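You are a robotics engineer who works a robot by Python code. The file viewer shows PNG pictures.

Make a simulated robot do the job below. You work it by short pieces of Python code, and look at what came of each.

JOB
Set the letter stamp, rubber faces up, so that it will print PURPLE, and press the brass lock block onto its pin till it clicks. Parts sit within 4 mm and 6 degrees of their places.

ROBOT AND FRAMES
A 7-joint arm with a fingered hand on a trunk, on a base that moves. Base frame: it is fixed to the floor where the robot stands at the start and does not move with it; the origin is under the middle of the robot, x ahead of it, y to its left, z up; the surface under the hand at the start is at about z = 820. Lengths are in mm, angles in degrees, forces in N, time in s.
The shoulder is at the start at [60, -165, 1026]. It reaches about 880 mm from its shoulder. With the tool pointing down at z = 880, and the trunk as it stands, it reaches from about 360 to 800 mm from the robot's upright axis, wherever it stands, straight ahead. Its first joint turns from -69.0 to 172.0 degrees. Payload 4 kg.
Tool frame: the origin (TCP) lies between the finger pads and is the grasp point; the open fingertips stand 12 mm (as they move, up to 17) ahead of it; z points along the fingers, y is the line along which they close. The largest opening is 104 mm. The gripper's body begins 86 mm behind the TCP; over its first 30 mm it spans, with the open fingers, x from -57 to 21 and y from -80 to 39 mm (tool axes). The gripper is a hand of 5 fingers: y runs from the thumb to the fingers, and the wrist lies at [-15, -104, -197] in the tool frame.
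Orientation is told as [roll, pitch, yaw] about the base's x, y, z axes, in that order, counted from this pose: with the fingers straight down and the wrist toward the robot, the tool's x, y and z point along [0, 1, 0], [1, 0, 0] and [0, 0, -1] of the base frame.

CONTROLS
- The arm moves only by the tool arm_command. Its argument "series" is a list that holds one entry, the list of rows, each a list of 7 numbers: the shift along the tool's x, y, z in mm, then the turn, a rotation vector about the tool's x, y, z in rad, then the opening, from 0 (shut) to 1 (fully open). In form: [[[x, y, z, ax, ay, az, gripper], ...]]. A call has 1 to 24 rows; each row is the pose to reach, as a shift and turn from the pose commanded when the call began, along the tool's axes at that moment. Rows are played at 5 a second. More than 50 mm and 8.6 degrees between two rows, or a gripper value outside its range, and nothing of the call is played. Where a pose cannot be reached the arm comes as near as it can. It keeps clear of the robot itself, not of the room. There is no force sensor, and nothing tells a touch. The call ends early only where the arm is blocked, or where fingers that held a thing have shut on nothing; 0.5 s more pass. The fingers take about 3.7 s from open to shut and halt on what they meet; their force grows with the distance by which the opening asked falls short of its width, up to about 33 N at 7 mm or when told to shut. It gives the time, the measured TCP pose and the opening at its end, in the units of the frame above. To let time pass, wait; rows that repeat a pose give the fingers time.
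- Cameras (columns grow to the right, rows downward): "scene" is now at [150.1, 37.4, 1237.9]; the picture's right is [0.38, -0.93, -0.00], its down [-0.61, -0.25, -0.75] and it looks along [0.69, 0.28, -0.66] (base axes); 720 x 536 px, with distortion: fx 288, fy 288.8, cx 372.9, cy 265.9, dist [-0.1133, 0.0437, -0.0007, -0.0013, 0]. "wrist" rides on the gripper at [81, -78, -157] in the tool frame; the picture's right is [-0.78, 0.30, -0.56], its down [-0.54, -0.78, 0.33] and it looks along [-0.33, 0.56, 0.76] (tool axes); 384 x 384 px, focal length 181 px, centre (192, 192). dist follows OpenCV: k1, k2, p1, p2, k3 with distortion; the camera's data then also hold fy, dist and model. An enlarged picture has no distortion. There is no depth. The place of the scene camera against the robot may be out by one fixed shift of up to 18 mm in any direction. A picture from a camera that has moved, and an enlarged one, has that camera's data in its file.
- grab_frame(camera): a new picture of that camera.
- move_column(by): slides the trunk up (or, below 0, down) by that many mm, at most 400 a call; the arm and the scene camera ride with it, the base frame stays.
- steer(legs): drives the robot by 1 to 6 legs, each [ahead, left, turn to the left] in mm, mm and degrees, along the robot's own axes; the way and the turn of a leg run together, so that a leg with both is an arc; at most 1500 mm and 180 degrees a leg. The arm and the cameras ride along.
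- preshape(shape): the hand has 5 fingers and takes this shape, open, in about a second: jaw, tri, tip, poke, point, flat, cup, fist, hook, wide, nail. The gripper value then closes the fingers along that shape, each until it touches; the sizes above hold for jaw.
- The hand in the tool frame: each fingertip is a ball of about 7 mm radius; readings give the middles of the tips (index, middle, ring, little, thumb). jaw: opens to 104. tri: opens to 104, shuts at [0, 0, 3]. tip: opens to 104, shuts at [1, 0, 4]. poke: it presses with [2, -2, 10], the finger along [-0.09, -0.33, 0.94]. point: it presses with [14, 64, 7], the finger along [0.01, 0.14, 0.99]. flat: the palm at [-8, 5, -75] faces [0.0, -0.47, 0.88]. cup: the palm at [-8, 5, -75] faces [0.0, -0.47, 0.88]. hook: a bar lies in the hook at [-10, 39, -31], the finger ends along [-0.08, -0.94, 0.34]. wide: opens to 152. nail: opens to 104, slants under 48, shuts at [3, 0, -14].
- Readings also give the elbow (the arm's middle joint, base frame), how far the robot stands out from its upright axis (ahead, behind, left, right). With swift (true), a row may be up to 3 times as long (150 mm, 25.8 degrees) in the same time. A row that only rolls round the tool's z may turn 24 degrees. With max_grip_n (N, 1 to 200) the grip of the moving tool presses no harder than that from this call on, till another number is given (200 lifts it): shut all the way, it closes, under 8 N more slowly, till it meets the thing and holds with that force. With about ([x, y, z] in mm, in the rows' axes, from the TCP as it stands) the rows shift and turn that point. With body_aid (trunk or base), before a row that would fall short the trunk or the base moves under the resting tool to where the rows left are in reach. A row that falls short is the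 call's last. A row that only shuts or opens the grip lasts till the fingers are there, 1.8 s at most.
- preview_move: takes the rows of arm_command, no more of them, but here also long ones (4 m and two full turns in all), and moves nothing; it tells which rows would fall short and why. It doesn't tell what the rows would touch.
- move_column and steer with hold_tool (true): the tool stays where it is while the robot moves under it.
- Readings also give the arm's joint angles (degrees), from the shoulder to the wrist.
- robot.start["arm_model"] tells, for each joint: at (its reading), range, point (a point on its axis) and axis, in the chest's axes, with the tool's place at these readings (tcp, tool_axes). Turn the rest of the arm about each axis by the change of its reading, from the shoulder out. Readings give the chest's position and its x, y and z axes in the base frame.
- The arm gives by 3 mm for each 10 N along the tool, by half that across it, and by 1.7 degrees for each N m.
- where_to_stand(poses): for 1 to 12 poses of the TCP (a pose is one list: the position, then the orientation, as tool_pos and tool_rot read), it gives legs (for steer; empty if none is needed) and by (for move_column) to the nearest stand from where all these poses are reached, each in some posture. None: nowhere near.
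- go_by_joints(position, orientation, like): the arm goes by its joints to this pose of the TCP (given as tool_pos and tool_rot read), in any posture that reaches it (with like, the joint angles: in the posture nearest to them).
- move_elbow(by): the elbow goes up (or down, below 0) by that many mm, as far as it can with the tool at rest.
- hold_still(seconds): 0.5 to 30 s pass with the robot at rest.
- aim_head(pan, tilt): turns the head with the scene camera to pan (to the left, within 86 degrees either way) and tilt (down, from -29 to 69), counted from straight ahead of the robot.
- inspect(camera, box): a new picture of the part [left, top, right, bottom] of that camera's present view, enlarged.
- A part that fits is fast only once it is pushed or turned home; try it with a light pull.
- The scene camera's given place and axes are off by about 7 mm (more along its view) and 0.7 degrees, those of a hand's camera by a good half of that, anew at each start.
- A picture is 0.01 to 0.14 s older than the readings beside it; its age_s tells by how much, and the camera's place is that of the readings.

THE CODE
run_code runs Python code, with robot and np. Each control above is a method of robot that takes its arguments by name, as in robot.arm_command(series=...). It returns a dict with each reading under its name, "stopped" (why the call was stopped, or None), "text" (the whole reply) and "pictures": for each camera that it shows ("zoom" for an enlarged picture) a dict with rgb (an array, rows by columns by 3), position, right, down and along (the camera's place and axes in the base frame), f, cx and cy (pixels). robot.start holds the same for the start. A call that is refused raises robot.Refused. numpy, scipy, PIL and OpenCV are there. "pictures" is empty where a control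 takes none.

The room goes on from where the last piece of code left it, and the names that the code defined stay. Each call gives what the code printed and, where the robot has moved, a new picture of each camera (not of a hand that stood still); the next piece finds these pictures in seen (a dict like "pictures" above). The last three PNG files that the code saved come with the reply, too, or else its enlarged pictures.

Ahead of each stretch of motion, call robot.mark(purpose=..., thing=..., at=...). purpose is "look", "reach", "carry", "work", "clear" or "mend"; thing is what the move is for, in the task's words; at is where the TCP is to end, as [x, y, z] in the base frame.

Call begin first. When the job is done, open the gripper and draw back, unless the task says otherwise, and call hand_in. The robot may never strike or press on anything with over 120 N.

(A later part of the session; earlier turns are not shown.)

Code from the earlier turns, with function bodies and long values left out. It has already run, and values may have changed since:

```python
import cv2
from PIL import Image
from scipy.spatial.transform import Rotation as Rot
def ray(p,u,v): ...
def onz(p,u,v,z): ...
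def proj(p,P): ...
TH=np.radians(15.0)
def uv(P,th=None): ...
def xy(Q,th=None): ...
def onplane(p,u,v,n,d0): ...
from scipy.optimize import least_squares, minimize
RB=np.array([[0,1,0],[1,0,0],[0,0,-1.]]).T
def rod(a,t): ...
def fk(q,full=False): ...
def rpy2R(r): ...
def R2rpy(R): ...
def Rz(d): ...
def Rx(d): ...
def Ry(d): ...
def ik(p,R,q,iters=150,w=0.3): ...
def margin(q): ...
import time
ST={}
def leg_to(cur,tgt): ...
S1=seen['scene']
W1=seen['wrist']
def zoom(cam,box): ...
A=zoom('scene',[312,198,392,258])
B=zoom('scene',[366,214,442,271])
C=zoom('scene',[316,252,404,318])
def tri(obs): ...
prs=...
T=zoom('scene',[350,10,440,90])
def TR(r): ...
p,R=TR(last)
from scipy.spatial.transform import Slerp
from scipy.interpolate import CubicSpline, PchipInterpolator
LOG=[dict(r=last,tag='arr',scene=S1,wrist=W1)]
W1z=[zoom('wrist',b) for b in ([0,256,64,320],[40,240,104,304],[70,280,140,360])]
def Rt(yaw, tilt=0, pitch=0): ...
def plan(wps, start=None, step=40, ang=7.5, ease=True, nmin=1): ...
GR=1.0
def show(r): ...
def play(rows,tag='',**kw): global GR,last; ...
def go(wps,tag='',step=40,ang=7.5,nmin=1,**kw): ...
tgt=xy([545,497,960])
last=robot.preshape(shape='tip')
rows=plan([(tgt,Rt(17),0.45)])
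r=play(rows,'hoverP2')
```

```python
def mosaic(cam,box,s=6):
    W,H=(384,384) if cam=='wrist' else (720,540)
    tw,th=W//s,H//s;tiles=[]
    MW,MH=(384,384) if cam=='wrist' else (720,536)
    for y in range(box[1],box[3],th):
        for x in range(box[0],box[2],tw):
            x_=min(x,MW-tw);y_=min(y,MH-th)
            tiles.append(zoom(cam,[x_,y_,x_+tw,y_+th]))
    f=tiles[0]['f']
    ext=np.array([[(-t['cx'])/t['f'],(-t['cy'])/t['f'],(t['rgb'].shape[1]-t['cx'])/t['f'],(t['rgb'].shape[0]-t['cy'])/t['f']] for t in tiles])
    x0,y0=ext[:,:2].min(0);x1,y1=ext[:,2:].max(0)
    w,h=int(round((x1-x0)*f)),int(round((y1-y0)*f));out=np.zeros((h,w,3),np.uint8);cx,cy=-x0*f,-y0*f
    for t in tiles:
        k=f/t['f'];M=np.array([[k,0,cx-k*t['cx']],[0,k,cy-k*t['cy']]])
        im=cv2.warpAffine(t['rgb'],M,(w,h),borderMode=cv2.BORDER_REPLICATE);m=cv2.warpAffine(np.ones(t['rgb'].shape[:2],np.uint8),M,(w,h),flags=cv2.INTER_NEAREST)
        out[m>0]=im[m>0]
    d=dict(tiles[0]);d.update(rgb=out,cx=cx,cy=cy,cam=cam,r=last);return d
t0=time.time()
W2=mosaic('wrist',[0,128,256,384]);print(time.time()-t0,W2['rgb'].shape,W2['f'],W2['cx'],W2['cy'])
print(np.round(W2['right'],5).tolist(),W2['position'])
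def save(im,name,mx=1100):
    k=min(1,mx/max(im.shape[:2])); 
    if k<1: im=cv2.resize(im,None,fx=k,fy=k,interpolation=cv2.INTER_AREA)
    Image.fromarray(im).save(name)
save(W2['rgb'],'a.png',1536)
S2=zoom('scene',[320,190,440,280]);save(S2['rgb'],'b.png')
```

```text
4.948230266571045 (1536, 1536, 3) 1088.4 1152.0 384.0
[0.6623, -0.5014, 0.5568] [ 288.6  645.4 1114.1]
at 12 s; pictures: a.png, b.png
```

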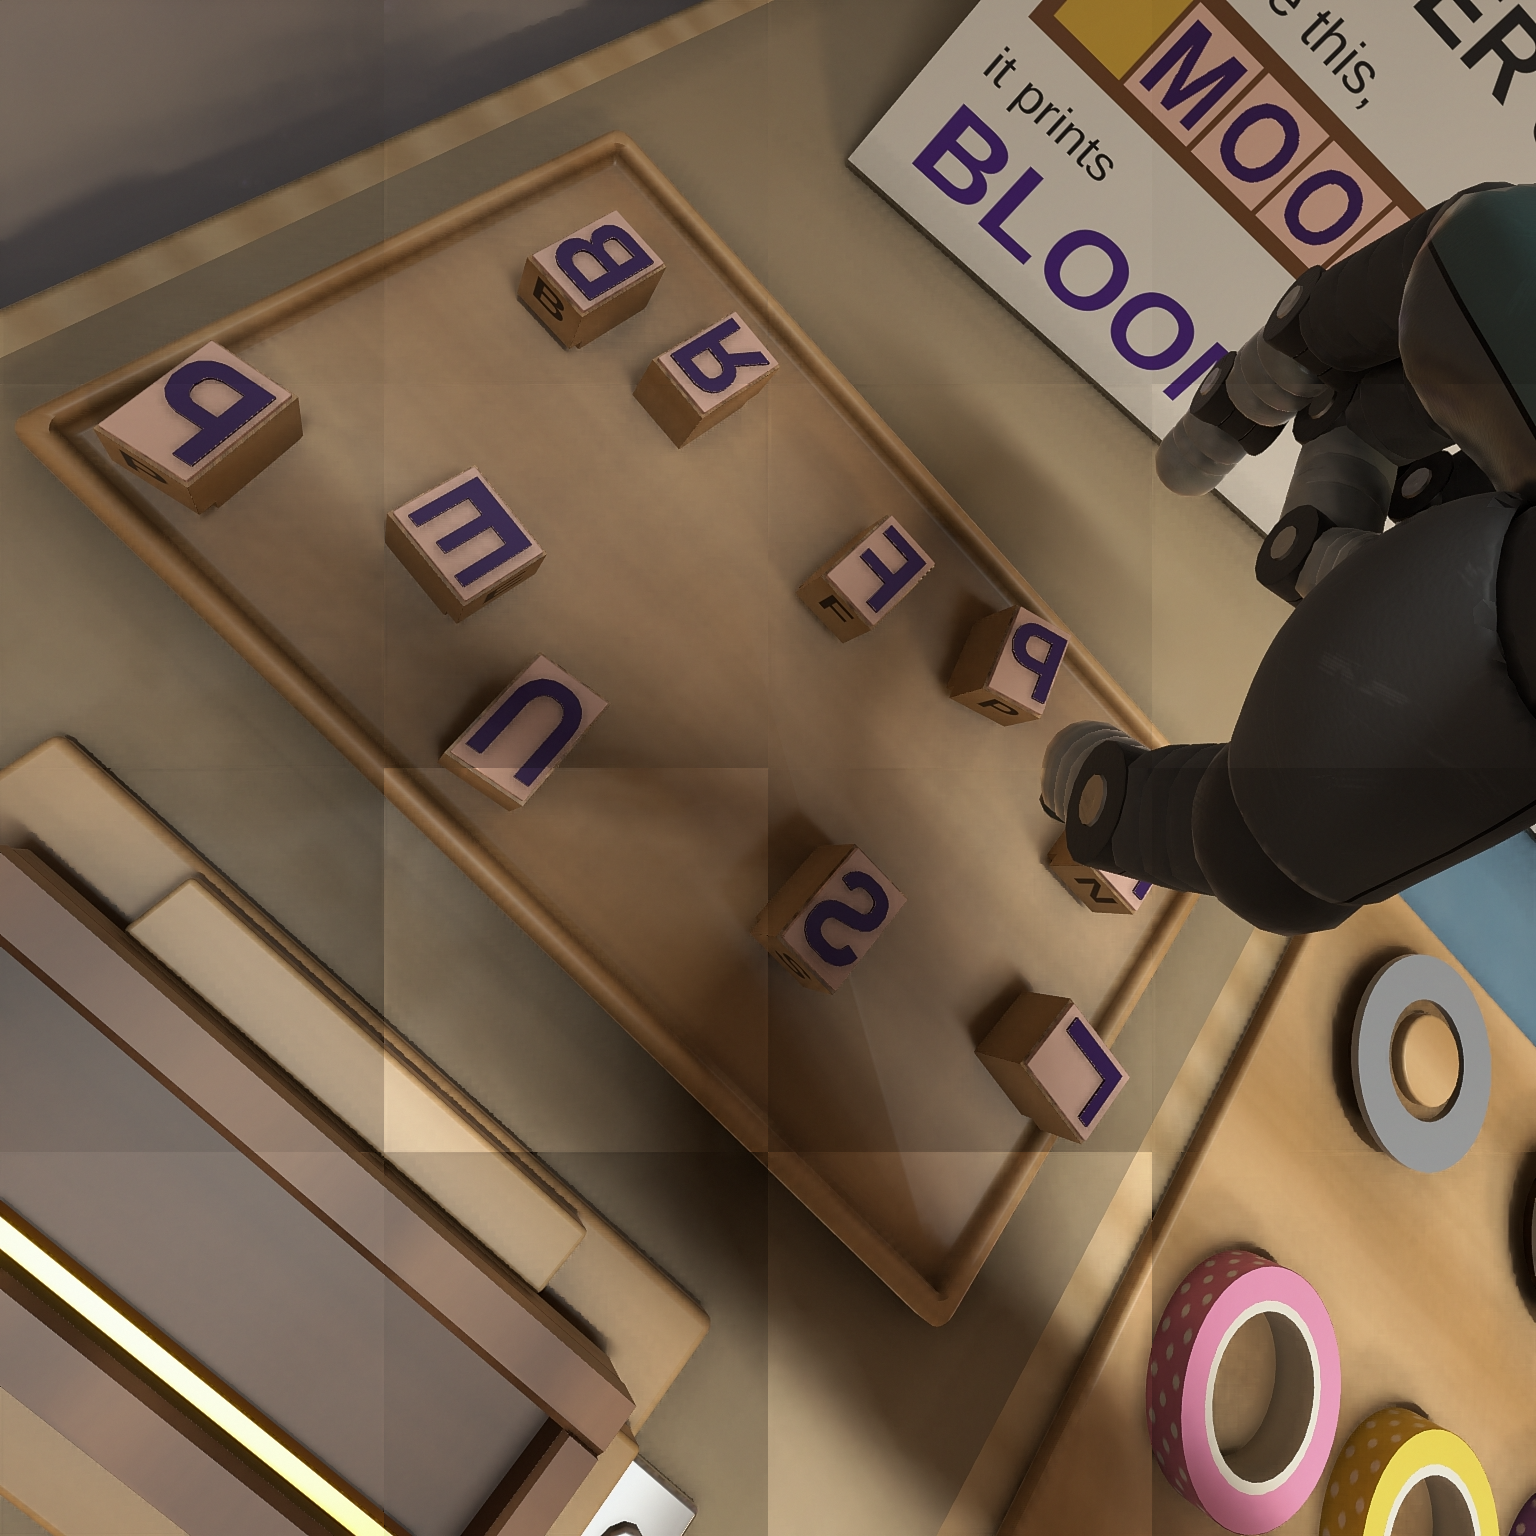

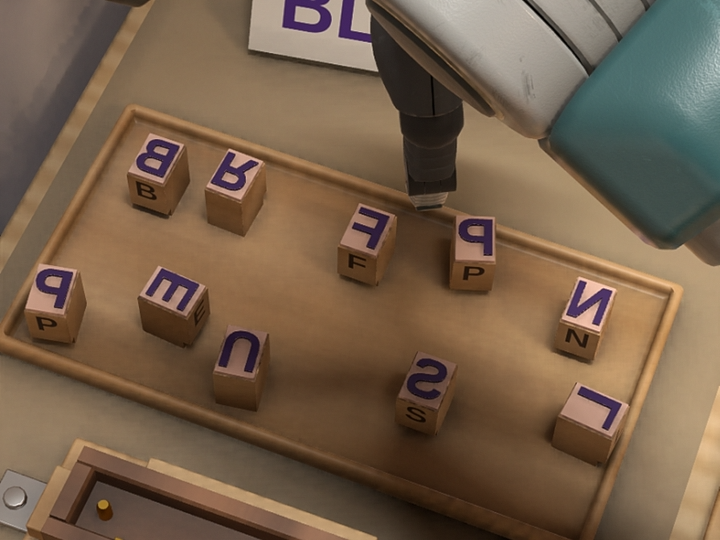

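```python
def rect(p,c,z,half=(20,20),res=0.1,yaw=0):
    # top view in table axes: up = +u, left = +v
    nu,nv=int(2*half[0]/res),int(2*half[1]/res)
    du=half[0]-(np.arange(nu)+.5)*res;dv=half[1]-(np.arange(nv)+.5)*res
    G=np.stack(list(np.meshgrid(du,dv,indexing='ij'))+[np.zeros((nu,nv))],-1)@Rz(yaw).T+[c[0],c[1],z]
    P=xy(G)-np.array(p['position'])
    a=P@np.array(p['along']);mx=(P@np.array(p['right']))/a*p['f']+p['cx']-.5;my=(P@np.array(p['down']))/a*p['f']+p['cy']-.5
    return cv2.remap(p['rgb'],mx.astype(np.float32),my.astype(np.float32),cv2.INTER_CUBIC),G
def letter(p,c,z=857):
    im,G=rect(p,c,z,(30,30),0.15);f=im.astype(float)+1
    m=((f[...,2]/f[...,0]>1.05)&(f[...,2]/f[...,1]>1.2)).astype(np.uint8)
    m=cv2.morphologyEx(m,cv2.MORPH_CLOSE,np.ones((5,5),np.uint8))
    n,lab,st,cen=cv2.connectedComponentsWithStats(m);best=None
    bad=cv2.dilate((im.sum(2)==0).astype(np.uint8),np.ones((9,9),np.uint8))>0
    for i in range(1,n):
        if st[i,4]*0.0225<45: continue
        P=G[lab==i].mean(0);d=np.linalg.norm(P[:2]-c[:2])
        if d<17 and not bad[lab==i].any() and (best is None or d<best[0]): best=(d,P,st[i,4]*0.0225)
    return None if best is None else (best[1],best[2])
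L0=dict(P1=(486,655),E=(505,608),U=(487,568),S=(502,492),L=(512,420),B=(567,643),R=(570,606),F=(563,540),P2=(577,495),N=(562,440))
VIEWS={'W1':('wrist',W1z),'W2':('wrist',[W2]),'S1':('scene',[A,B]),'S0':('scene',[ST['b'],ST['c']]),'S2':('scene',[S2])}
OBS=[]
def addletters(vn,skip=()):
    for p in VIEWS[vn][1]:
        for n,c in L0.items():
            if n in skip: continue
            o=letter(p,np.array(c,float))
            if o is not None:
                OBS.append((vn,p,n,proj(p,xy(o[0]))[0]));print(vn,n,o[0],round(o[1]))
for vn in VIEWS: addletters(vn,skip=('N',) if vn=='W2' else ())
p,R=TR(last);print(proj(W2,[p+R@np.array(f) for f in last['fingertips']])[[0,4]])
```

```text
W1 R [560.3 614.9 857. ] 133
W2 R [559.2 615.9 857. ] 150
S1 P1 [492.  650.3 857. ] 123
S1 E [509.1 602.7 857. ] 137
S1 U [490.4 564.4 857. ] 117
S1 B [569.5 636.4 857. ] 152
S1 R [573.  602.3 857. ] 137
S1 F [568.2 534.2 857. ] 106
S1 S [504.6 487.4 857. ] 119
S1 L [518.6 416.3 857. ] 81
S1 F [568.3 534.3 857. ] 108
S1 P2 [581.2 490.4 857. ] 120
S1 N [564.  435.5 857. ] 135
S0 P1 [487.2 651.7 857. ] 130
S0 E [504.2 604.1 857. ] 151
S0 U [486.  565.8 857. ] 116
S0 B [565.2 638.8 857. ] 158
S0 R [569.  604.9 857. ] 140
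S0 F [564.3 536.4 857. ] 107
S0 S [500.3 488.7 857. ] 117
S0 L [514.7 417.6 857. ] 82
S0 F [564.2 536.4 857. ] 107
S0 P2 [577.6 492.4 857. ] 125
S0 N [560.4 437.  857. ] 145
S2 P1 [492.  650.3 857. ] 111
S2 E [509.2 602.7 857. ] 124
S2 U [490.3 564.4 857. ] 91
S2 S [504.4 487.4 857. ] 80
S2 L [518.5 416.3 857. ] 73
S2 B [569.5 636.4 857. ] 138
S2 R [573.  602.4 857. ] 121
S2 F [567.9 534.  857. ] 82
S2 P2 [581.  490.2 857. ] 98
S2 N [564.  435.5 857. ] 127
[[1177.1  443.7]
 [1071.4  753. ]]
at 12 s; pictures: none, as the robot has not moved
```

```python
print(W2['rgb'][1050,1102],W2['rgb'][1075,1070],W2['rgb'][430,225],W2['rgb'][430,140],W2['rgb'][600,300])
def letter(p,c,z=857,dbg=None):
    im,G=rect(p,c,z,(36,36),0.15);f=cv2.GaussianBlur(im.astype(float),(0,0),1)+1
    m=((f[...,2]/f[...,0]>0.92)&(f[...,2]/f[...,1]>1.15)).astype(np.uint8)
    m=cv2.morphologyEx(m,cv2.MORPH_CLOSE,np.ones((5,5),np.uint8))
    n,lab,st,cen=cv2.connectedComponentsWithStats(m);best=None
    bad=cv2.dilate((im.sum(2)==0).astype(np.uint8),np.ones((9,9),np.uint8))>0
    for i in range(1,n):
        if st[i,4]*0.0225<45: continue
        P=G[lab==i].mean(0);d=np.linalg.norm(P[:2]-c[:2])
        if d<20 and not bad[lab==i].any() and (best is None or d<best[0]): best=(d,P,st[i,4]*0.0225)
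    return None if best is None else (best[1],best[2])
OBS=[]
def addletters(vn,skip=(),off=(0,0)):
    for p in VIEWS[vn][1]:
        for n,c in L0.items():
            if n in skip: continue
            o=letter(p,np.array(c,float)+off)
            if o is not None:
                OBS.append((vn,p,n,proj(p,xy(o[0]))[0]))
                if vn[0]=='W':print(vn,n,o[0],round(o[1]))
for vn in VIEWS: addletters(vn,skip=('N',) if vn=='W2' else (),off=(-8,8) if vn[0]=='W' else (0,0))
im,G=rect(W2,(500,540),857,(130,170),0.3);save(im,'a.png',1200)
```

```text
[63 39 54] [170 135 116] [50 35 65] [167 132 114] [107  84  62]
W1 E [484.1 629.6 857. ] 128
W1 R [560.3 614.9 857. ] 148
W1 P2 [558.4 513.9 857. ] 104
W1 P2 [558.4 513.8 857. ] 98
W2 R [559.2 615.9 857. ] 162
W2 P2 [557.3 515.2 857. ] 107
at 12 s; pictures: a.png
```

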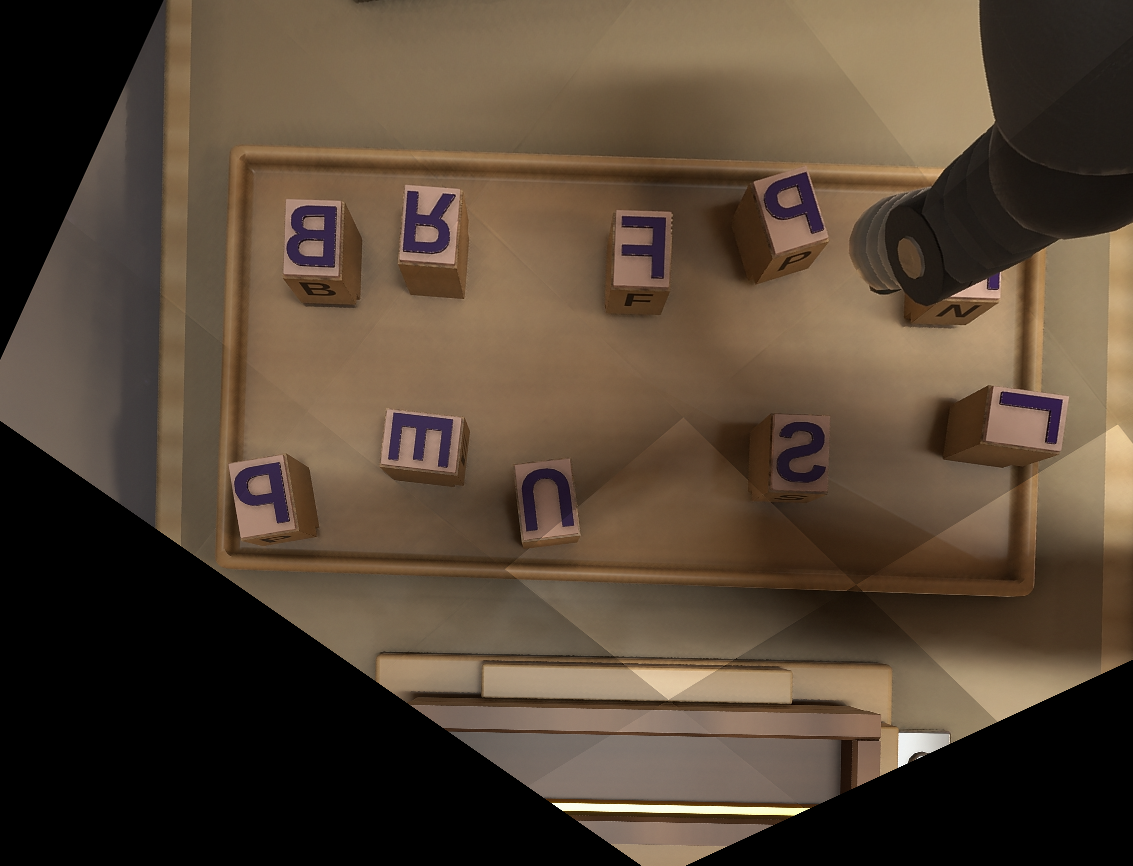

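```python
OBS=[]
def letter(p,c,z=857,dbg=None):
    im,G=rect(p,c,z,(36,36),0.15);f=cv2.GaussianBlur(im.astype(float),(0,0),1)+1
    m=((f[...,2]/f[...,0]>0.8)&(f[...,2]/f[...,1]>1.15)).astype(np.uint8)
    m=cv2.morphologyEx(m,cv2.MORPH_CLOSE,np.ones((5,5),np.uint8))
    n,lab,st,cen=cv2.connectedComponentsWithStats(m);best=None
    bad=cv2.dilate((im.sum(2)==0).astype(np.uint8),np.ones((9,9),np.uint8))>0
    for i in range(1,n):
        if st[i,4]*0.0225<45: continue
        P=G[lab==i].mean(0);d=np.linalg.norm(P[:2]-c[:2])
        if d<15 and not bad[lab==i].any() and (best is None or d<best[0]): best=(d,P,st[i,4]*0.0225)
    return None if best is None else (best[1],best[2])
for vn in VIEWS: addletters(vn,skip=('N',) if vn=='W2' else (),off=(-20,22) if vn[0]=='W' else (0,0))
VR={'W1':LOG[0]['r'],'S1':LOG[0]['r'],'S0':robot.start,'W2':last,'S2':last}
def tipw(r,i):
    p,R=TR(r);return p+R@np.array(r['fingertips'][i])
KN=[('W2',W2,tipw(last,0),(1192,460),5),('W2',W2,tipw(last,4),(1083,770),6),
    ('S1',T,tipw(VR['S1'],4),(298,440),6),('S1',T,tipw(VR['S1'],2),(385,192),5),('S1',T,tipw(VR['S1'],3),(450,111),5)]
for n,o in prs.items():
    if n[0] in 'Hpf': OBS+= [('S1',o[0][0],n,np.array(o[0][1],float)),('S0',o[1][0],n,np.array(o[1][1],float))]
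OBS+=[('W2',W2,'Hbr',np.array((635,1405.))),('W2',W2,'plBR',np.array((695,1507.)))]
def corr(p,m,d=np.zeros(6),sh=np.zeros(3)):
    Rc=np.array([p['right'],p['down'],p['along']],float).T
    pos=np.array(p['position'])+Rc@m[:3]+d[:3]+sh
    Rc=Rot.from_rotvec(np.radians(d[3:])).as_matrix()@Rc@Rot.from_rotvec(np.radians(m[3:])).as_matrix()
    q=dict(p);q.update(position=pos,right=Rc[:,0],down=Rc[:,1],along=Rc[:,2]);return q
def pj(p,P):
    P=np.array(P)-p['position'];a=P@p['along'];return np.stack([P@p['right']/a*p['f']+p['cx'],P@p['down']/a*p['f']+p['cy']],-1)
def BA():
    global MW,MS,SH,DV,PTS
    names=sorted({o[2] for o in OBS});vs=list(VIEWS)
    x0=np.r_[np.zeros(15+6*len(vs)),np.concatenate([tri([(o[1],o[3]) for o in OBS if o[2]==n])[0] for n in names])]
    def unpack(x): return x[:6],x[6:12],x[12:15],dict(zip(vs,x[15:15+6*len(vs)].reshape(-1,6))),dict(zip(names,x[15+6*len(vs):].reshape(-1,3)))
    def res(x):
        mw,ms,sh,dv,P=unpack(x);out=[mw/[3,3,4,.4,.4,.4],ms/[5,5,8,.7,.7,.7],sh/10]
        for v in vs: out.append(dv[v]/([1.5,1.5,.5,.1,.1,.2] if v=='S0' else [.4,.4,.4,.1,.1,.1]))
        cache={}
        def cam(v,p):
            if id(p) not in cache: cache[id(p)]=corr(p,mw,dv[v]) if v[0]=='W' else corr(p,ms,dv[v],Rz(VR[v]['robot x, y, heading'][2])@sh)
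            return cache[id(p)]
        for v,p,n,q in OBS: out.append((pj(cam(v,p),P[n])-q)/1.2)
        for v,p,Pw,q,s in KN: out.append((pj(corr(p,mw) if v[0]=='W' else cam(v,p),Pw)-q)/s)
        zs=np.array([P[n][2] for n in names if n in L0]);out.append((zs-zs.mean())/0.3)
        return np.concatenate(out)
    s=least_squares(res,x0,loss='soft_l1',f_scale=2)
    MW,MS,SH,DV,PTS=unpack(s.x);sd=unpack(np.sqrt(np.diag(np.linalg.inv(s.jac.T@s.jac))))
    print('cost',s.cost,len(s.fun));print('MW',np.round(MW,2).tolist(),np.round(sd[0],2).tolist());print('MS',np.round(MS,2).tolist(),SH)
    for v in vs:print(v,np.round(DV[v],2).tolist())
    for n in names:print(n,uv(PTS[n]),sd[4][n])
    for v,p,Pw,q,s_ in KN:print('tip',v,pj(corr(p,MW) if v[0]=='W' else corr(p,MS,DV[v],Rz(VR[v]['robot x, y, heading'][2])@SH),Pw)-q)
BA()
```

```text
W1 E [484.  629.6 857. ] 131
W1 P2 [558.4 513.9 857. ] 113
W1 P2 [558.4 513.9 857. ] 110
W2 E [483.2 630.8 857. ] 140
W2 P2 [557.3 515.2 857. ] 115
cost 546.1091805318059 173
MW [-17.58, 1.98, 33.62, -2.47, 5.54, 0.43] [1.75, 1.66, 2.95, 0.54, 0.55, 0.38]
MS [6.18, 5.37, -0.99, -1.55, -0.11, 0.33] [20.5 -3.5  3.3]
W1 [-0.36, -0.2, 0.24, -0.16, 0.35, 0.1]
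W2 [0.3, -0.14, -0.42, 0.03, -1.66, -5.8]
S1 [0.09, -0.22, 0.21, 0.08, 0.01, -0.02]
S0 [0.59, 3.99, -0.52, -0.23, 0.05, -0.03]
S2 [-0.01, 0.06, 0.1, 0.08, -0.0, -0.02]
B [576.  630.6 840.7] [2.9 2.2 3.8]
E [517.6 600.6 839.9] [2.8 2.  3.8]
F [574.7 527.6 840.6] [2.9 1.7 3.8]
Hbl [431.4 601.8 841.9] [2.8 2.  3.8]
Hbr [428.9 446.9 851. ] [2.9 1.4 2.9]
Hfl [390.7 602.6 841.9] [2.9 2.  3.8]
Hfr [388.4 454.5 841.9] [2.9 1.7 3.7]
L [524.8 408.6 840.9] [3.1 1.5 3.8]
N [570.4 427.6 840.6] [3.1 1.5 3.8]
P1 [498.5 645.9 841. ] [2.8 2.2 3.8]
P2 [584.3 482.3 840.8] [3.  1.8 3.8]
R [579.6 596.  840.6] [2.9 2.1 3.8]
S [510.9 480.8 840.9] [2.9 1.5 3.8]
U [496.7 559.1 841. ] [2.8 1.8 3.8]
floorbl [423.8 594.2 830.4] [2.9 2.  3.9]
pin [411.5 585.2 838.1] [2.9 1.9 3.8]
plBR [416.6 410.8 819.1] [3.2 1.6 3.3]
plFR [397.4 418.9 809. ] [3.  1.7 3.9]
tip W2 [ -7.2 -65. ]
tip W2 [2.8 2.6]
tip S1 [-0.6 16.9]
tip S1 [11.5 -1.2]
tip S1 [6.4 0.4]
at 12 s; pictures: none, as the robot has not moved
```

```python
OBS=[o for o in OBS if not(o[0][0]=='W' and o[2] in L0)]
addletters('W1',off=(-8,-24));addletters('W2',skip=('N',),off=(-8,-24))
BA()
```

```text
W1 P1 [484.  629.6 857. ] 132
W1 E [500.5 582.4 857. ] 142
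W1 E [500.5 582.4 857. ] 142
W1 B [560.3 614.9 857. ] 156
W1 R [563.6 581.2 857. ] 140
W1 F [558.4 513.9 857. ] 112
W1 S [495.3 468.2 857. ] 127
W1 L [508.3 397.1 857. ] 86
W1 F [558.4 513.9 857. ] 109
W1 P2 [570.8 470.3 857. ] 129
W1 N [553.6 416.2 857. ] 152
W2 P1 [483.2 630.8 857. ] 139
W2 E [499.4 583.6 857. ] 152
W2 U [480.9 546.  857. ] 128
W2 S [494.2 469.6 857. ] 128
W2 L [507.2 398.5 857. ] 98
W2 B [559.2 615.9 857. ] 170
W2 R [562.6 582.2 857. ] 153
W2 F [557.3 515.2 857. ] 115
W2 P2 [569.7 471.5 857. ] 136
cost 11.0361841473431 203
MW [-1.44, -2.6, -1.04, 0.17, -0.18, 0.11] [0.92, 0.87, 1.47, 0.18, 0.19, 0.18]
MS [2.13, 1.38, 0.81, -0.63, 0.36, 0.5] [-2.5 -3.   1. ]
W1 [-0.06, 0.01, -0.01, 0.0, 0.03, -0.05]
W2 [0.11, 0.02, 0.06, 0.01, -0.05, 0.05]
S1 [-0.01, 0.01, -0.02, 0.0, 0.05, -0.03]
S0 [0.43, -0.5, 0.06, -0.02, -0.07, -0.04]
S2 [-0.04, -0.01, -0.02, -0.01, 0.03, 0.01]
B [559.7 620.4 857.9] [1.4 1.  1.7]
E [499.8 588.  857.9] [1.3 0.9 1.7]
F [557.8 519.6 857.9] [1.3 0.8 1.6]
Hbl [418.1 593.1 856.8] [1.3 1.1 1.8]
Hbr [416.1 449.5 856.2] [1.4 1.  1.7]
Hfl [378.2 594.2 856.1] [1.3 1.2 1.8]
Hfr [374.9 449.3 856.1] [1.4 1.2 1.7]
L [507.8 403.2 857.9] [1.4 0.9 1.6]
N [553.  421.8 857.8] [1.4 0.9 1.7]
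P1 [483.5 635.1 858. ] [1.3 1.  1.7]
P2 [570.2 476.  857.9] [1.4 0.8 1.6]
R [563.1 586.6 857.9] [1.4 0.9 1.7]
S [494.7 473.9 857.8] [1.3 0.8 1.6]
U [481.3 550.3 857.9] [1.3 0.9 1.6]
floorbl [410.8 585.8 845.4] [1.3 1.2 1.8]
pin [398.6 577.  852.7] [1.3 1.2 1.8]
plBR [406.9 414.5 824.9] [1.4 1.1 1.8]
plFR [384.  414.3 824.1] [1.4 1.2 1.8]
tip W2 [-4.   0.1]
tip W2 [1.9 0.7]
tip S1 [-1.9 -0.3]
tip S1 [ 4.7 -2.6]
tip S1 [-1.8  0.7]
at 12 s; pictures: none, as the robot has not moved
```

```python
def CW(p): return corr(p,MW)
def CS(p,r=None): return corr(p,MS,sh=Rz((r or p.get('r') or last)['robot x, y, heading'][2])@SH)
W2c=CW(W2)
from scipy.ndimage import map_coordinates
def edgefit(p,segf,x0,sig,rng=(10,6,3),ns=14,prior=None):
    # segf(x)-> list of 3D segments in the base frame; snaps them to colour edges
    lab=cv2.GaussianBlur(cv2.cvtColor(p['rgb'],cv2.COLOR_RGB2LAB).astype(np.float32),(0,0),1.0)*[0.6,1.5,2.5]
    x=np.array(x0,float);x0=x.copy();ts=np.linspace(.1,.9,ns)
    def pts(x):
        S=np.array(segf(x));Q=pj(p,S[:,0,None]*(1-ts)[None,:,None]+S[:,1,None]*ts[None,:,None]);d=Q[:,-1]-Q[:,0];d/=np.linalg.norm(d,axis=1)[:,None]
        return Q.reshape(-1,2),np.repeat(np.stack([-d[:,1],d[:,0]],1),ns,0)
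    for g in rng:
        Q,N=pts(x);o=np.arange(-g-1,g+1.01,.5);S=Q[:,None]+o[None,:,None]*N[:,None]
        V=np.stack([map_coordinates(lab[...,c],[S[...,1]-.5,S[...,0]-.5],order=1,mode='nearest') for c in range(3)],-1)
        Gd=np.linalg.norm(V[:,4:]-V[:,:-4],axis=2)*np.exp(-.5*(o[2:-2]/g)**2);k=Gd.argmax(1);Tq=Q+o[2:-2][k][:,None]*N
        s=least_squares(lambda x:np.r_[((pts(x)[0]-Tq)*N).sum(1),(x-x0)/sig],x,loss='cauchy',f_scale=1.);x=s.x
    return x,np.median(np.abs(s.fun[:len(Q)]))
def gridimg(p,c,z,half=(18,18),res=0.1,yaw=0,stepmm=5,label=''):
    im,G=rect(p,c,z,half,res,yaw);im=np.clip(im*1.25,0,255).astype(np.uint8);ov=im.copy()
    for k in range(-40,41):
        col=(0,255,255) if k==0 else (0,200,0)
        x=int(round((half[1]-k*stepmm)/res));y=int(round((half[0]-k*stepmm)/res))
        cv2.line(ov,(x,0),(x,im.shape[0]),col,1);cv2.line(ov,(0,y),(im.shape[1],y),col,1)
    im=cv2.addWeighted(im,.7,ov,.3,0);cv2.putText(im,label,(3,14),0,.45,(255,255,255),1);return im
CU=dict(P1=[480.5,635.7,9],P2=[567,476,17],U=[481,550,5],R=[563,586,-3],L=[505,406,86],E=[499,588,85])
ims=[gridimg(W2c,c[:2],857,yaw=c[2],label=f'{n} {c}') for n,c in CU.items()]
save(np.vstack([np.hstack(ims[:3]),np.hstack(ims[3:])]),'a.png')
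```

```text
at 12 s; pictures: a.png
```

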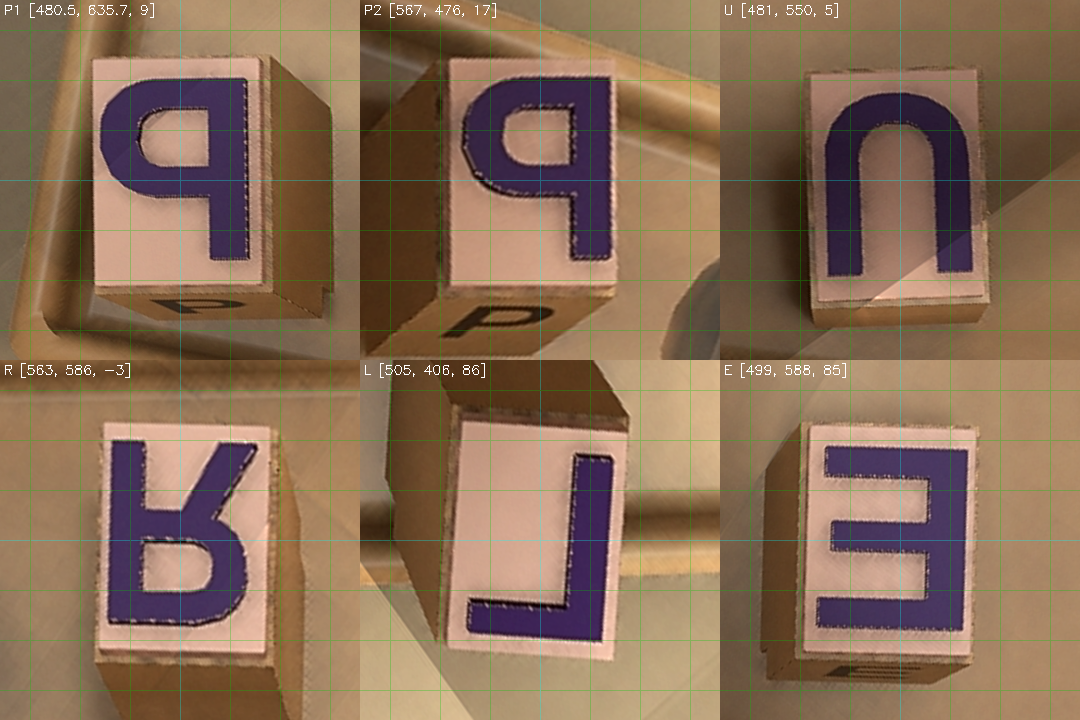

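```python
adj=dict(P1=(.8,.2,9.8),P2=(.8,.75,17.2),U=(-.4,.3,6.5),R=(.25,-.5,-4.5),L=(0,.3,82.1),E=(0,1.05,83.3))
CUBE={}
for n,c in CU.items():
    a=adj[n];CUBE[n]=np.r_[np.array(c[:2])+(Rz(c[2])@[a[0],a[1],0])[:2],a[2]];print(n,CUBE[n])
def boxsegs(c,R,h=(12,9,13)):
    S=[]
    for ax in range(3):
        o=[i for i in range(3) if i!=ax]
        for s1 in(-1,1):
            for s2 in(-1,1):
                a=np.zeros(3);a[o[0]]=s1*h[o[0]];a[o[1]]=s2*h[o[1]];b=a.copy();a[ax]=-h[ax];b[ax]=h[ax];S.append([c+R@a,c+R@b])
    return np.array(S)
def overlay(p,segs,pad=40,k=3,gain=1.3,cols=None,box=None):
    Q=pj(p,np.array(segs));lo=np.maximum(Q.reshape(-1,2).min(0)-pad,0).astype(int);hi=(Q.reshape(-1,2).max(0)+pad).astype(int)
    if box is not None: lo=np.array(box[:2]);hi=np.array(box[2:])
    im=cv2.resize(np.clip(p['rgb'][lo[1]:hi[1],lo[0]:hi[0]]*gain,0,255).astype(np.uint8),None,fx=k,fy=k,interpolation=cv2.INTER_CUBIC);ov=im.copy()
    for i,(a,b) in enumerate((Q-lo)*k-.5): cv2.line(ov,tuple(np.round(a*16).astype(int)),tuple(np.round(b*16).astype(int)),(0,255,0) if cols is None else cols[i],1,cv2.LINE_AA,4)
    return cv2.addWeighted(im,.4,ov,.6,0)
def sheet(ims,n=3):
    h=max(i.shape[0] for i in ims);w=max(i.shape[1] for i in ims);out=np.zeros((h*((len(ims)+n-1)//n),w*min(n,len(ims)),3),np.uint8)
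    for j,i in enumerate(ims): out[j//n*h:j//n*h+i.shape[0],j%n*w:j%n*w+i.shape[1]]=i
    return out
S0b=corr(ST['b'],MS,DV['S0'],SH);S0c=corr(ST['c'],MS,DV['S0'],SH);S0a=corr(ST['a'],MS,DV['S0'],SH);Cc=corr(C,MS,DV['S1'],Rz(35.9)@SH)
f=lambda n:boxsegs(xy([*CUBE[n][:2],842.5]),Rz(15+CUBE[n][2]))
save(sheet([overlay(W2c,f('L'),12),overlay(W2c,f('P2'),12),overlay(S0b,f('U'),12),overlay(S0c,f('L'),12)],2),'a.png')
save(np.vstack([gridimg(Cc,(397,521),856.3,(30,85),.13),gridimg(W2c,(397,521),856.3,(30,85),.13),gridimg(S0a,(397,521),856.3,(30,85),.13)]),'b.png',1400)
print('wall: skirt',uv(onz(CS(S1),291,424,0)),uv(onz(CS(S1),331,344,0)),'table edge',uv(onz(W2c,0,312,823)),uv(onz(W2c,720,0,823)))
r=zoom('scene',[260,270,400,430]);save(r['rgb'],'c.png');Zw=CS(r)
```

```text
P1 [481.3 636.    9.8]
P2 [567.5 477.   17.2]
U [480.6 550.3   6.5]
R [563.2 585.5  -4.5]
L [504.7 406.   82.1]
E [498.  588.1  83.3]
wall: skirt [-35.9 727.1   0. ] [370.2 702.4   0. ] table edge [474.6 683.2 823. ] [661.5 678.2 823. ]
at 12 s; pictures: a.png, b.png, c.png
```

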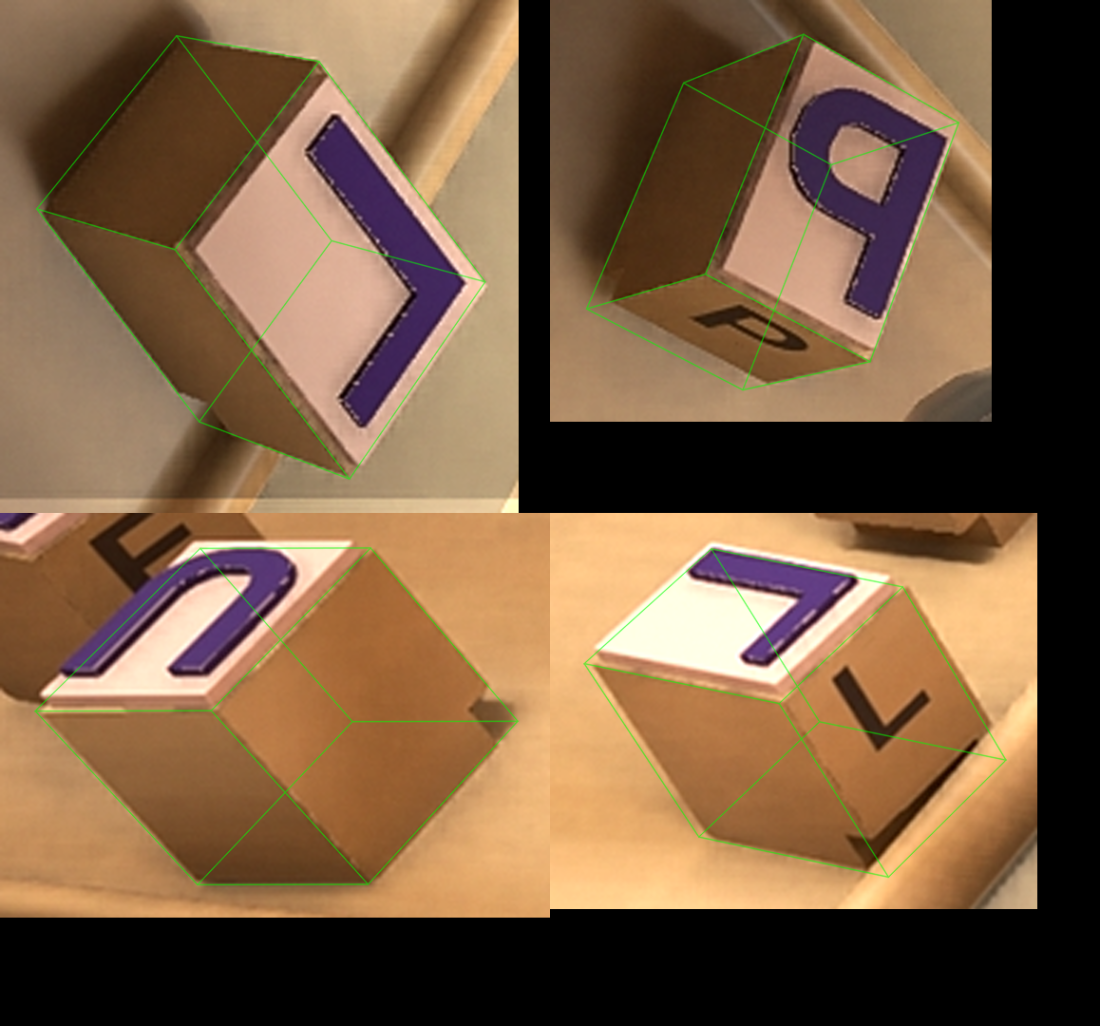

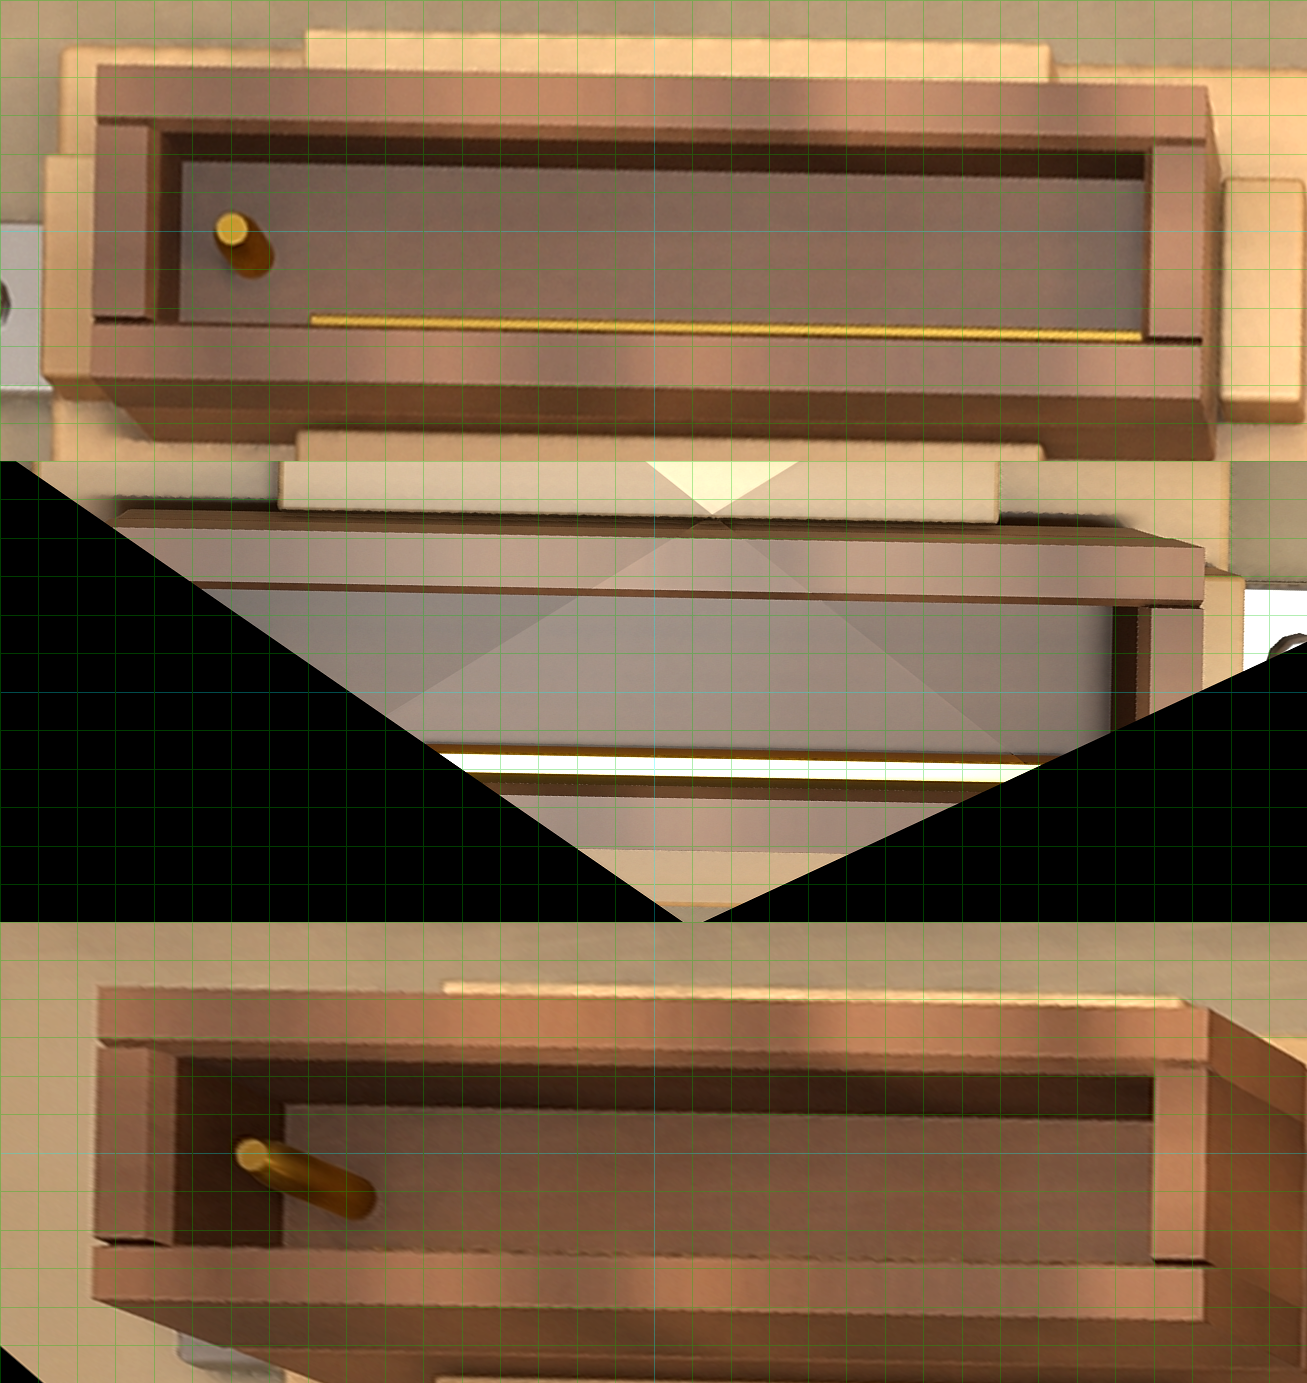

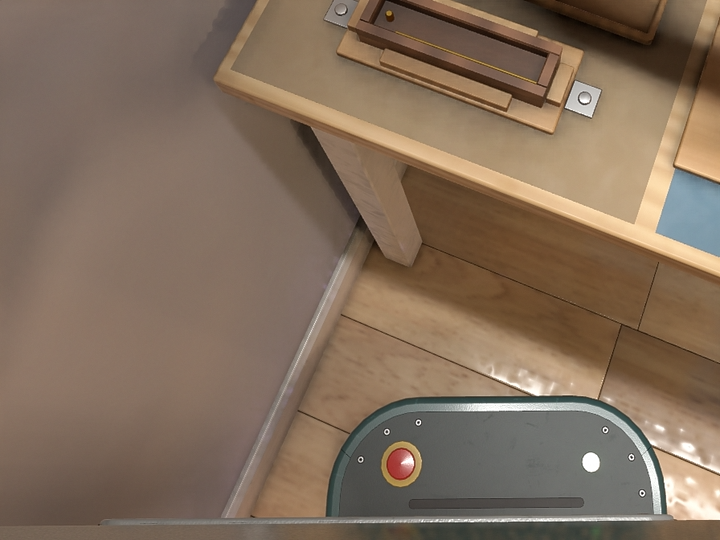

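```python
HOLD=np.array([396.9,521.7,-1.15]);ZTOP=856.3
print('skirt foot',[uv(onz(Zw,*q,0)) for q in [(372,245),(252,517)]])
c=CUBE['P2'];ZG=853.5
robot.mark(purpose='reach',thing='letter P',at=xy([*c[:2],ZG]).tolist())
r=go([(xy([*c[:2],890]),Rt(c[2]),0.42),(xy([*c[:2],ZG]),Rt(c[2]),0.40)],'atP2',step=30)
W3=mosaic('wrist',[0,100,256,356]);W3c=CW(W3);save(W3['rgb'],'a.png')
save(overlay(W3c,f('P2'),160,2),'b.png')
```

```text
skirt foot [array([365. , 694.3,   0. ]), array([-28. , 698.9,   0. ])]
t 13.1 uv [566.9 479.5 855. ] rot [-0.1  0.2 17.1] w 43.1 stopped None
 q [26.3, 27.3, -46.4, 101.5, 8.9, -76.3, 52.0] elbow [ 338.   147.4 1011.5] tips [[0.6, 27.9, 3.8], [-8.9, -3.8, -46.2], [-26.0, -7.0, -54.4], [-35.5, -7.4, -61.0], [0.4, -28.9, 3.5]]
at 13 s; pictures: scene, wrist, a.png, b.png
```

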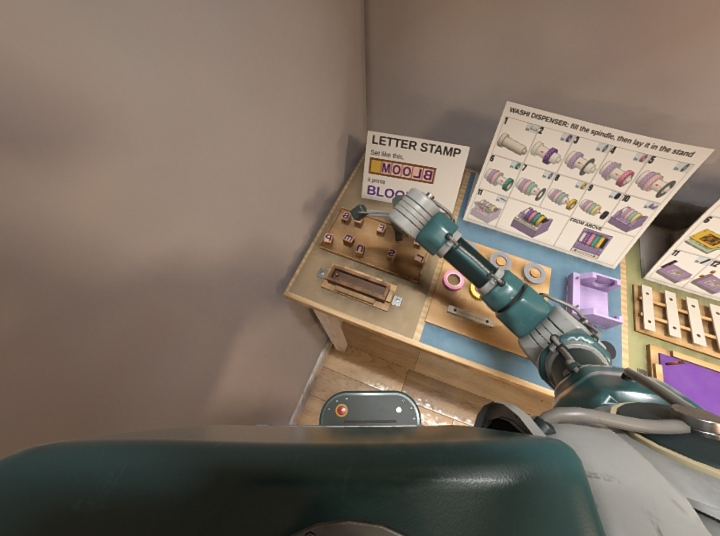

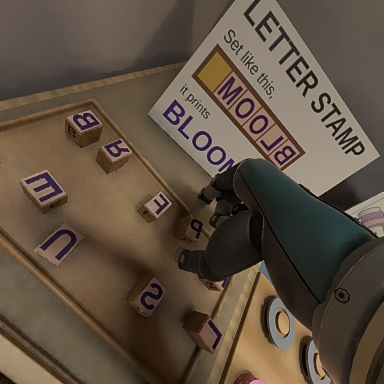

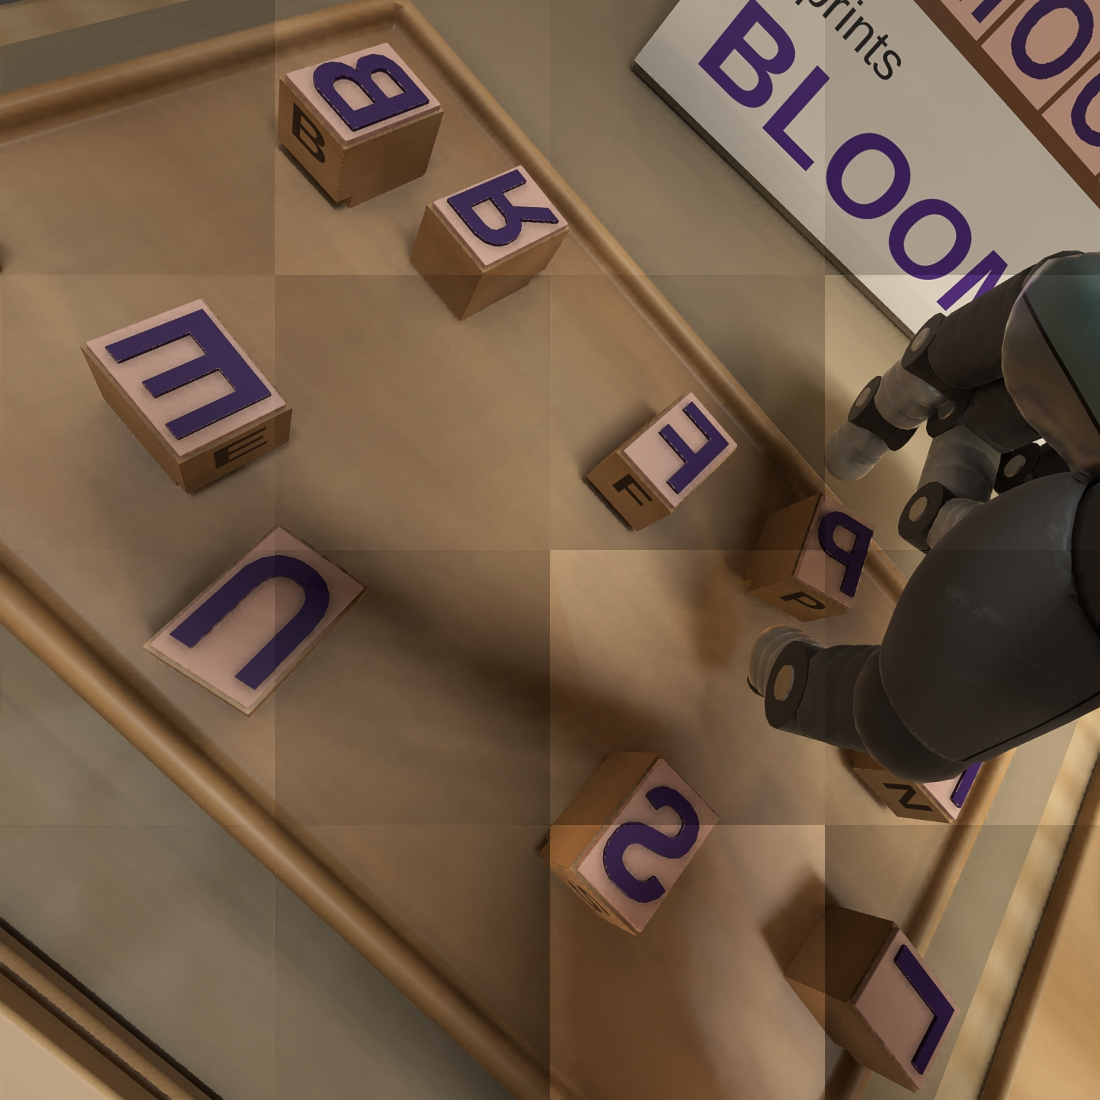

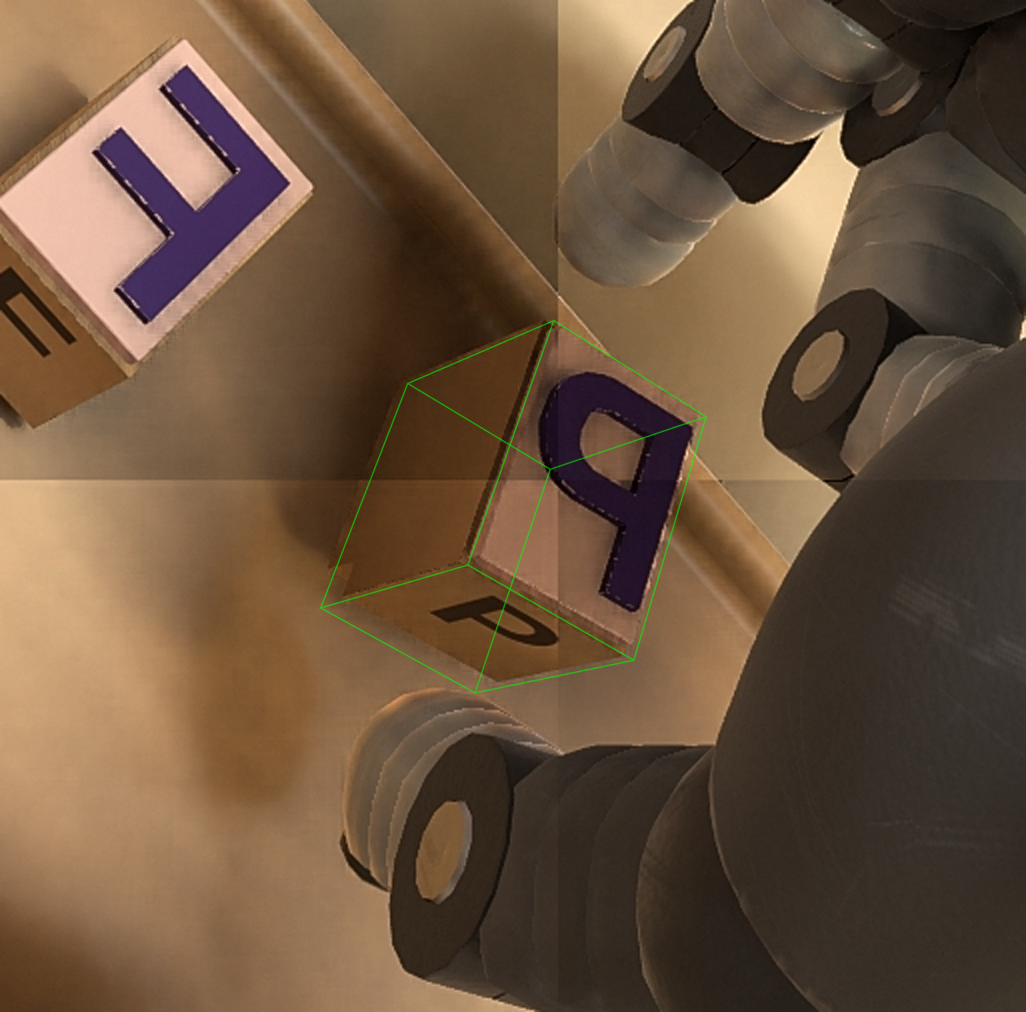

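```python
g=robot.grab_frame(camera='wrist');print(g.keys());print(g['text'])
def camRel(p,r):
    P,R=TR(r);Rc=np.array([p['right'],p['down'],p['along']]).T
    return R.T@(p['position']-P),R.T@Rc
for p,r_ in [(robot.start['pictures']['wrist'],robot.start),(W1,LOG[0]['r']),(W1z[0],LOG[0]['r']),(W2,VR['W2']),(W3,last)]:
    a,b=camRel(p,r_);print(a,np.round(b.T,4).tolist())
for e in LOG[1:]:
    print(e['r']['pictures'].keys())
    if 'wrist' in e['r']['pictures']:
        a,b=camRel(e['r']['pictures']['wrist'],e['r']);print(a,np.round(b.T,4).tolist())
```

```text
dict_keys(['stopped', 'text', 'taken', 'pictures'])
taken
[  80.7  -78.4 -156.2] [[-0.7761, 0.2958, -0.5569], [-0.535, -0.7765, 0.3331], [-0.334, 0.5564, 0.7609]]
[  79.8  -79.  -156.6] [[-0.7754, 0.2959, -0.5579], [-0.5358, -0.7757, 0.3335], [-0.3341, 0.5575, 0.76]]
[  79.8  -79.  -156.6] [[-0.7754, 0.2959, -0.5579], [-0.5358, -0.7757, 0.3335], [-0.3341, 0.5575, 0.76]]
[  80.8  -78.6 -156.9] [[-0.7767, 0.2938, -0.5571], [-0.5329, -0.778, 0.3328], [-0.3356, 0.5554, 0.761]]
[  80.3  -78.7 -156.1] [[-0.7765, 0.2953, -0.5567], [-0.5346, -0.7764, 0.3339], [-0.3336, 0.5569, 0.7607]]
dict_keys([])
dict_keys([])
at 13 s; pictures: none, as the robot has not moved
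```

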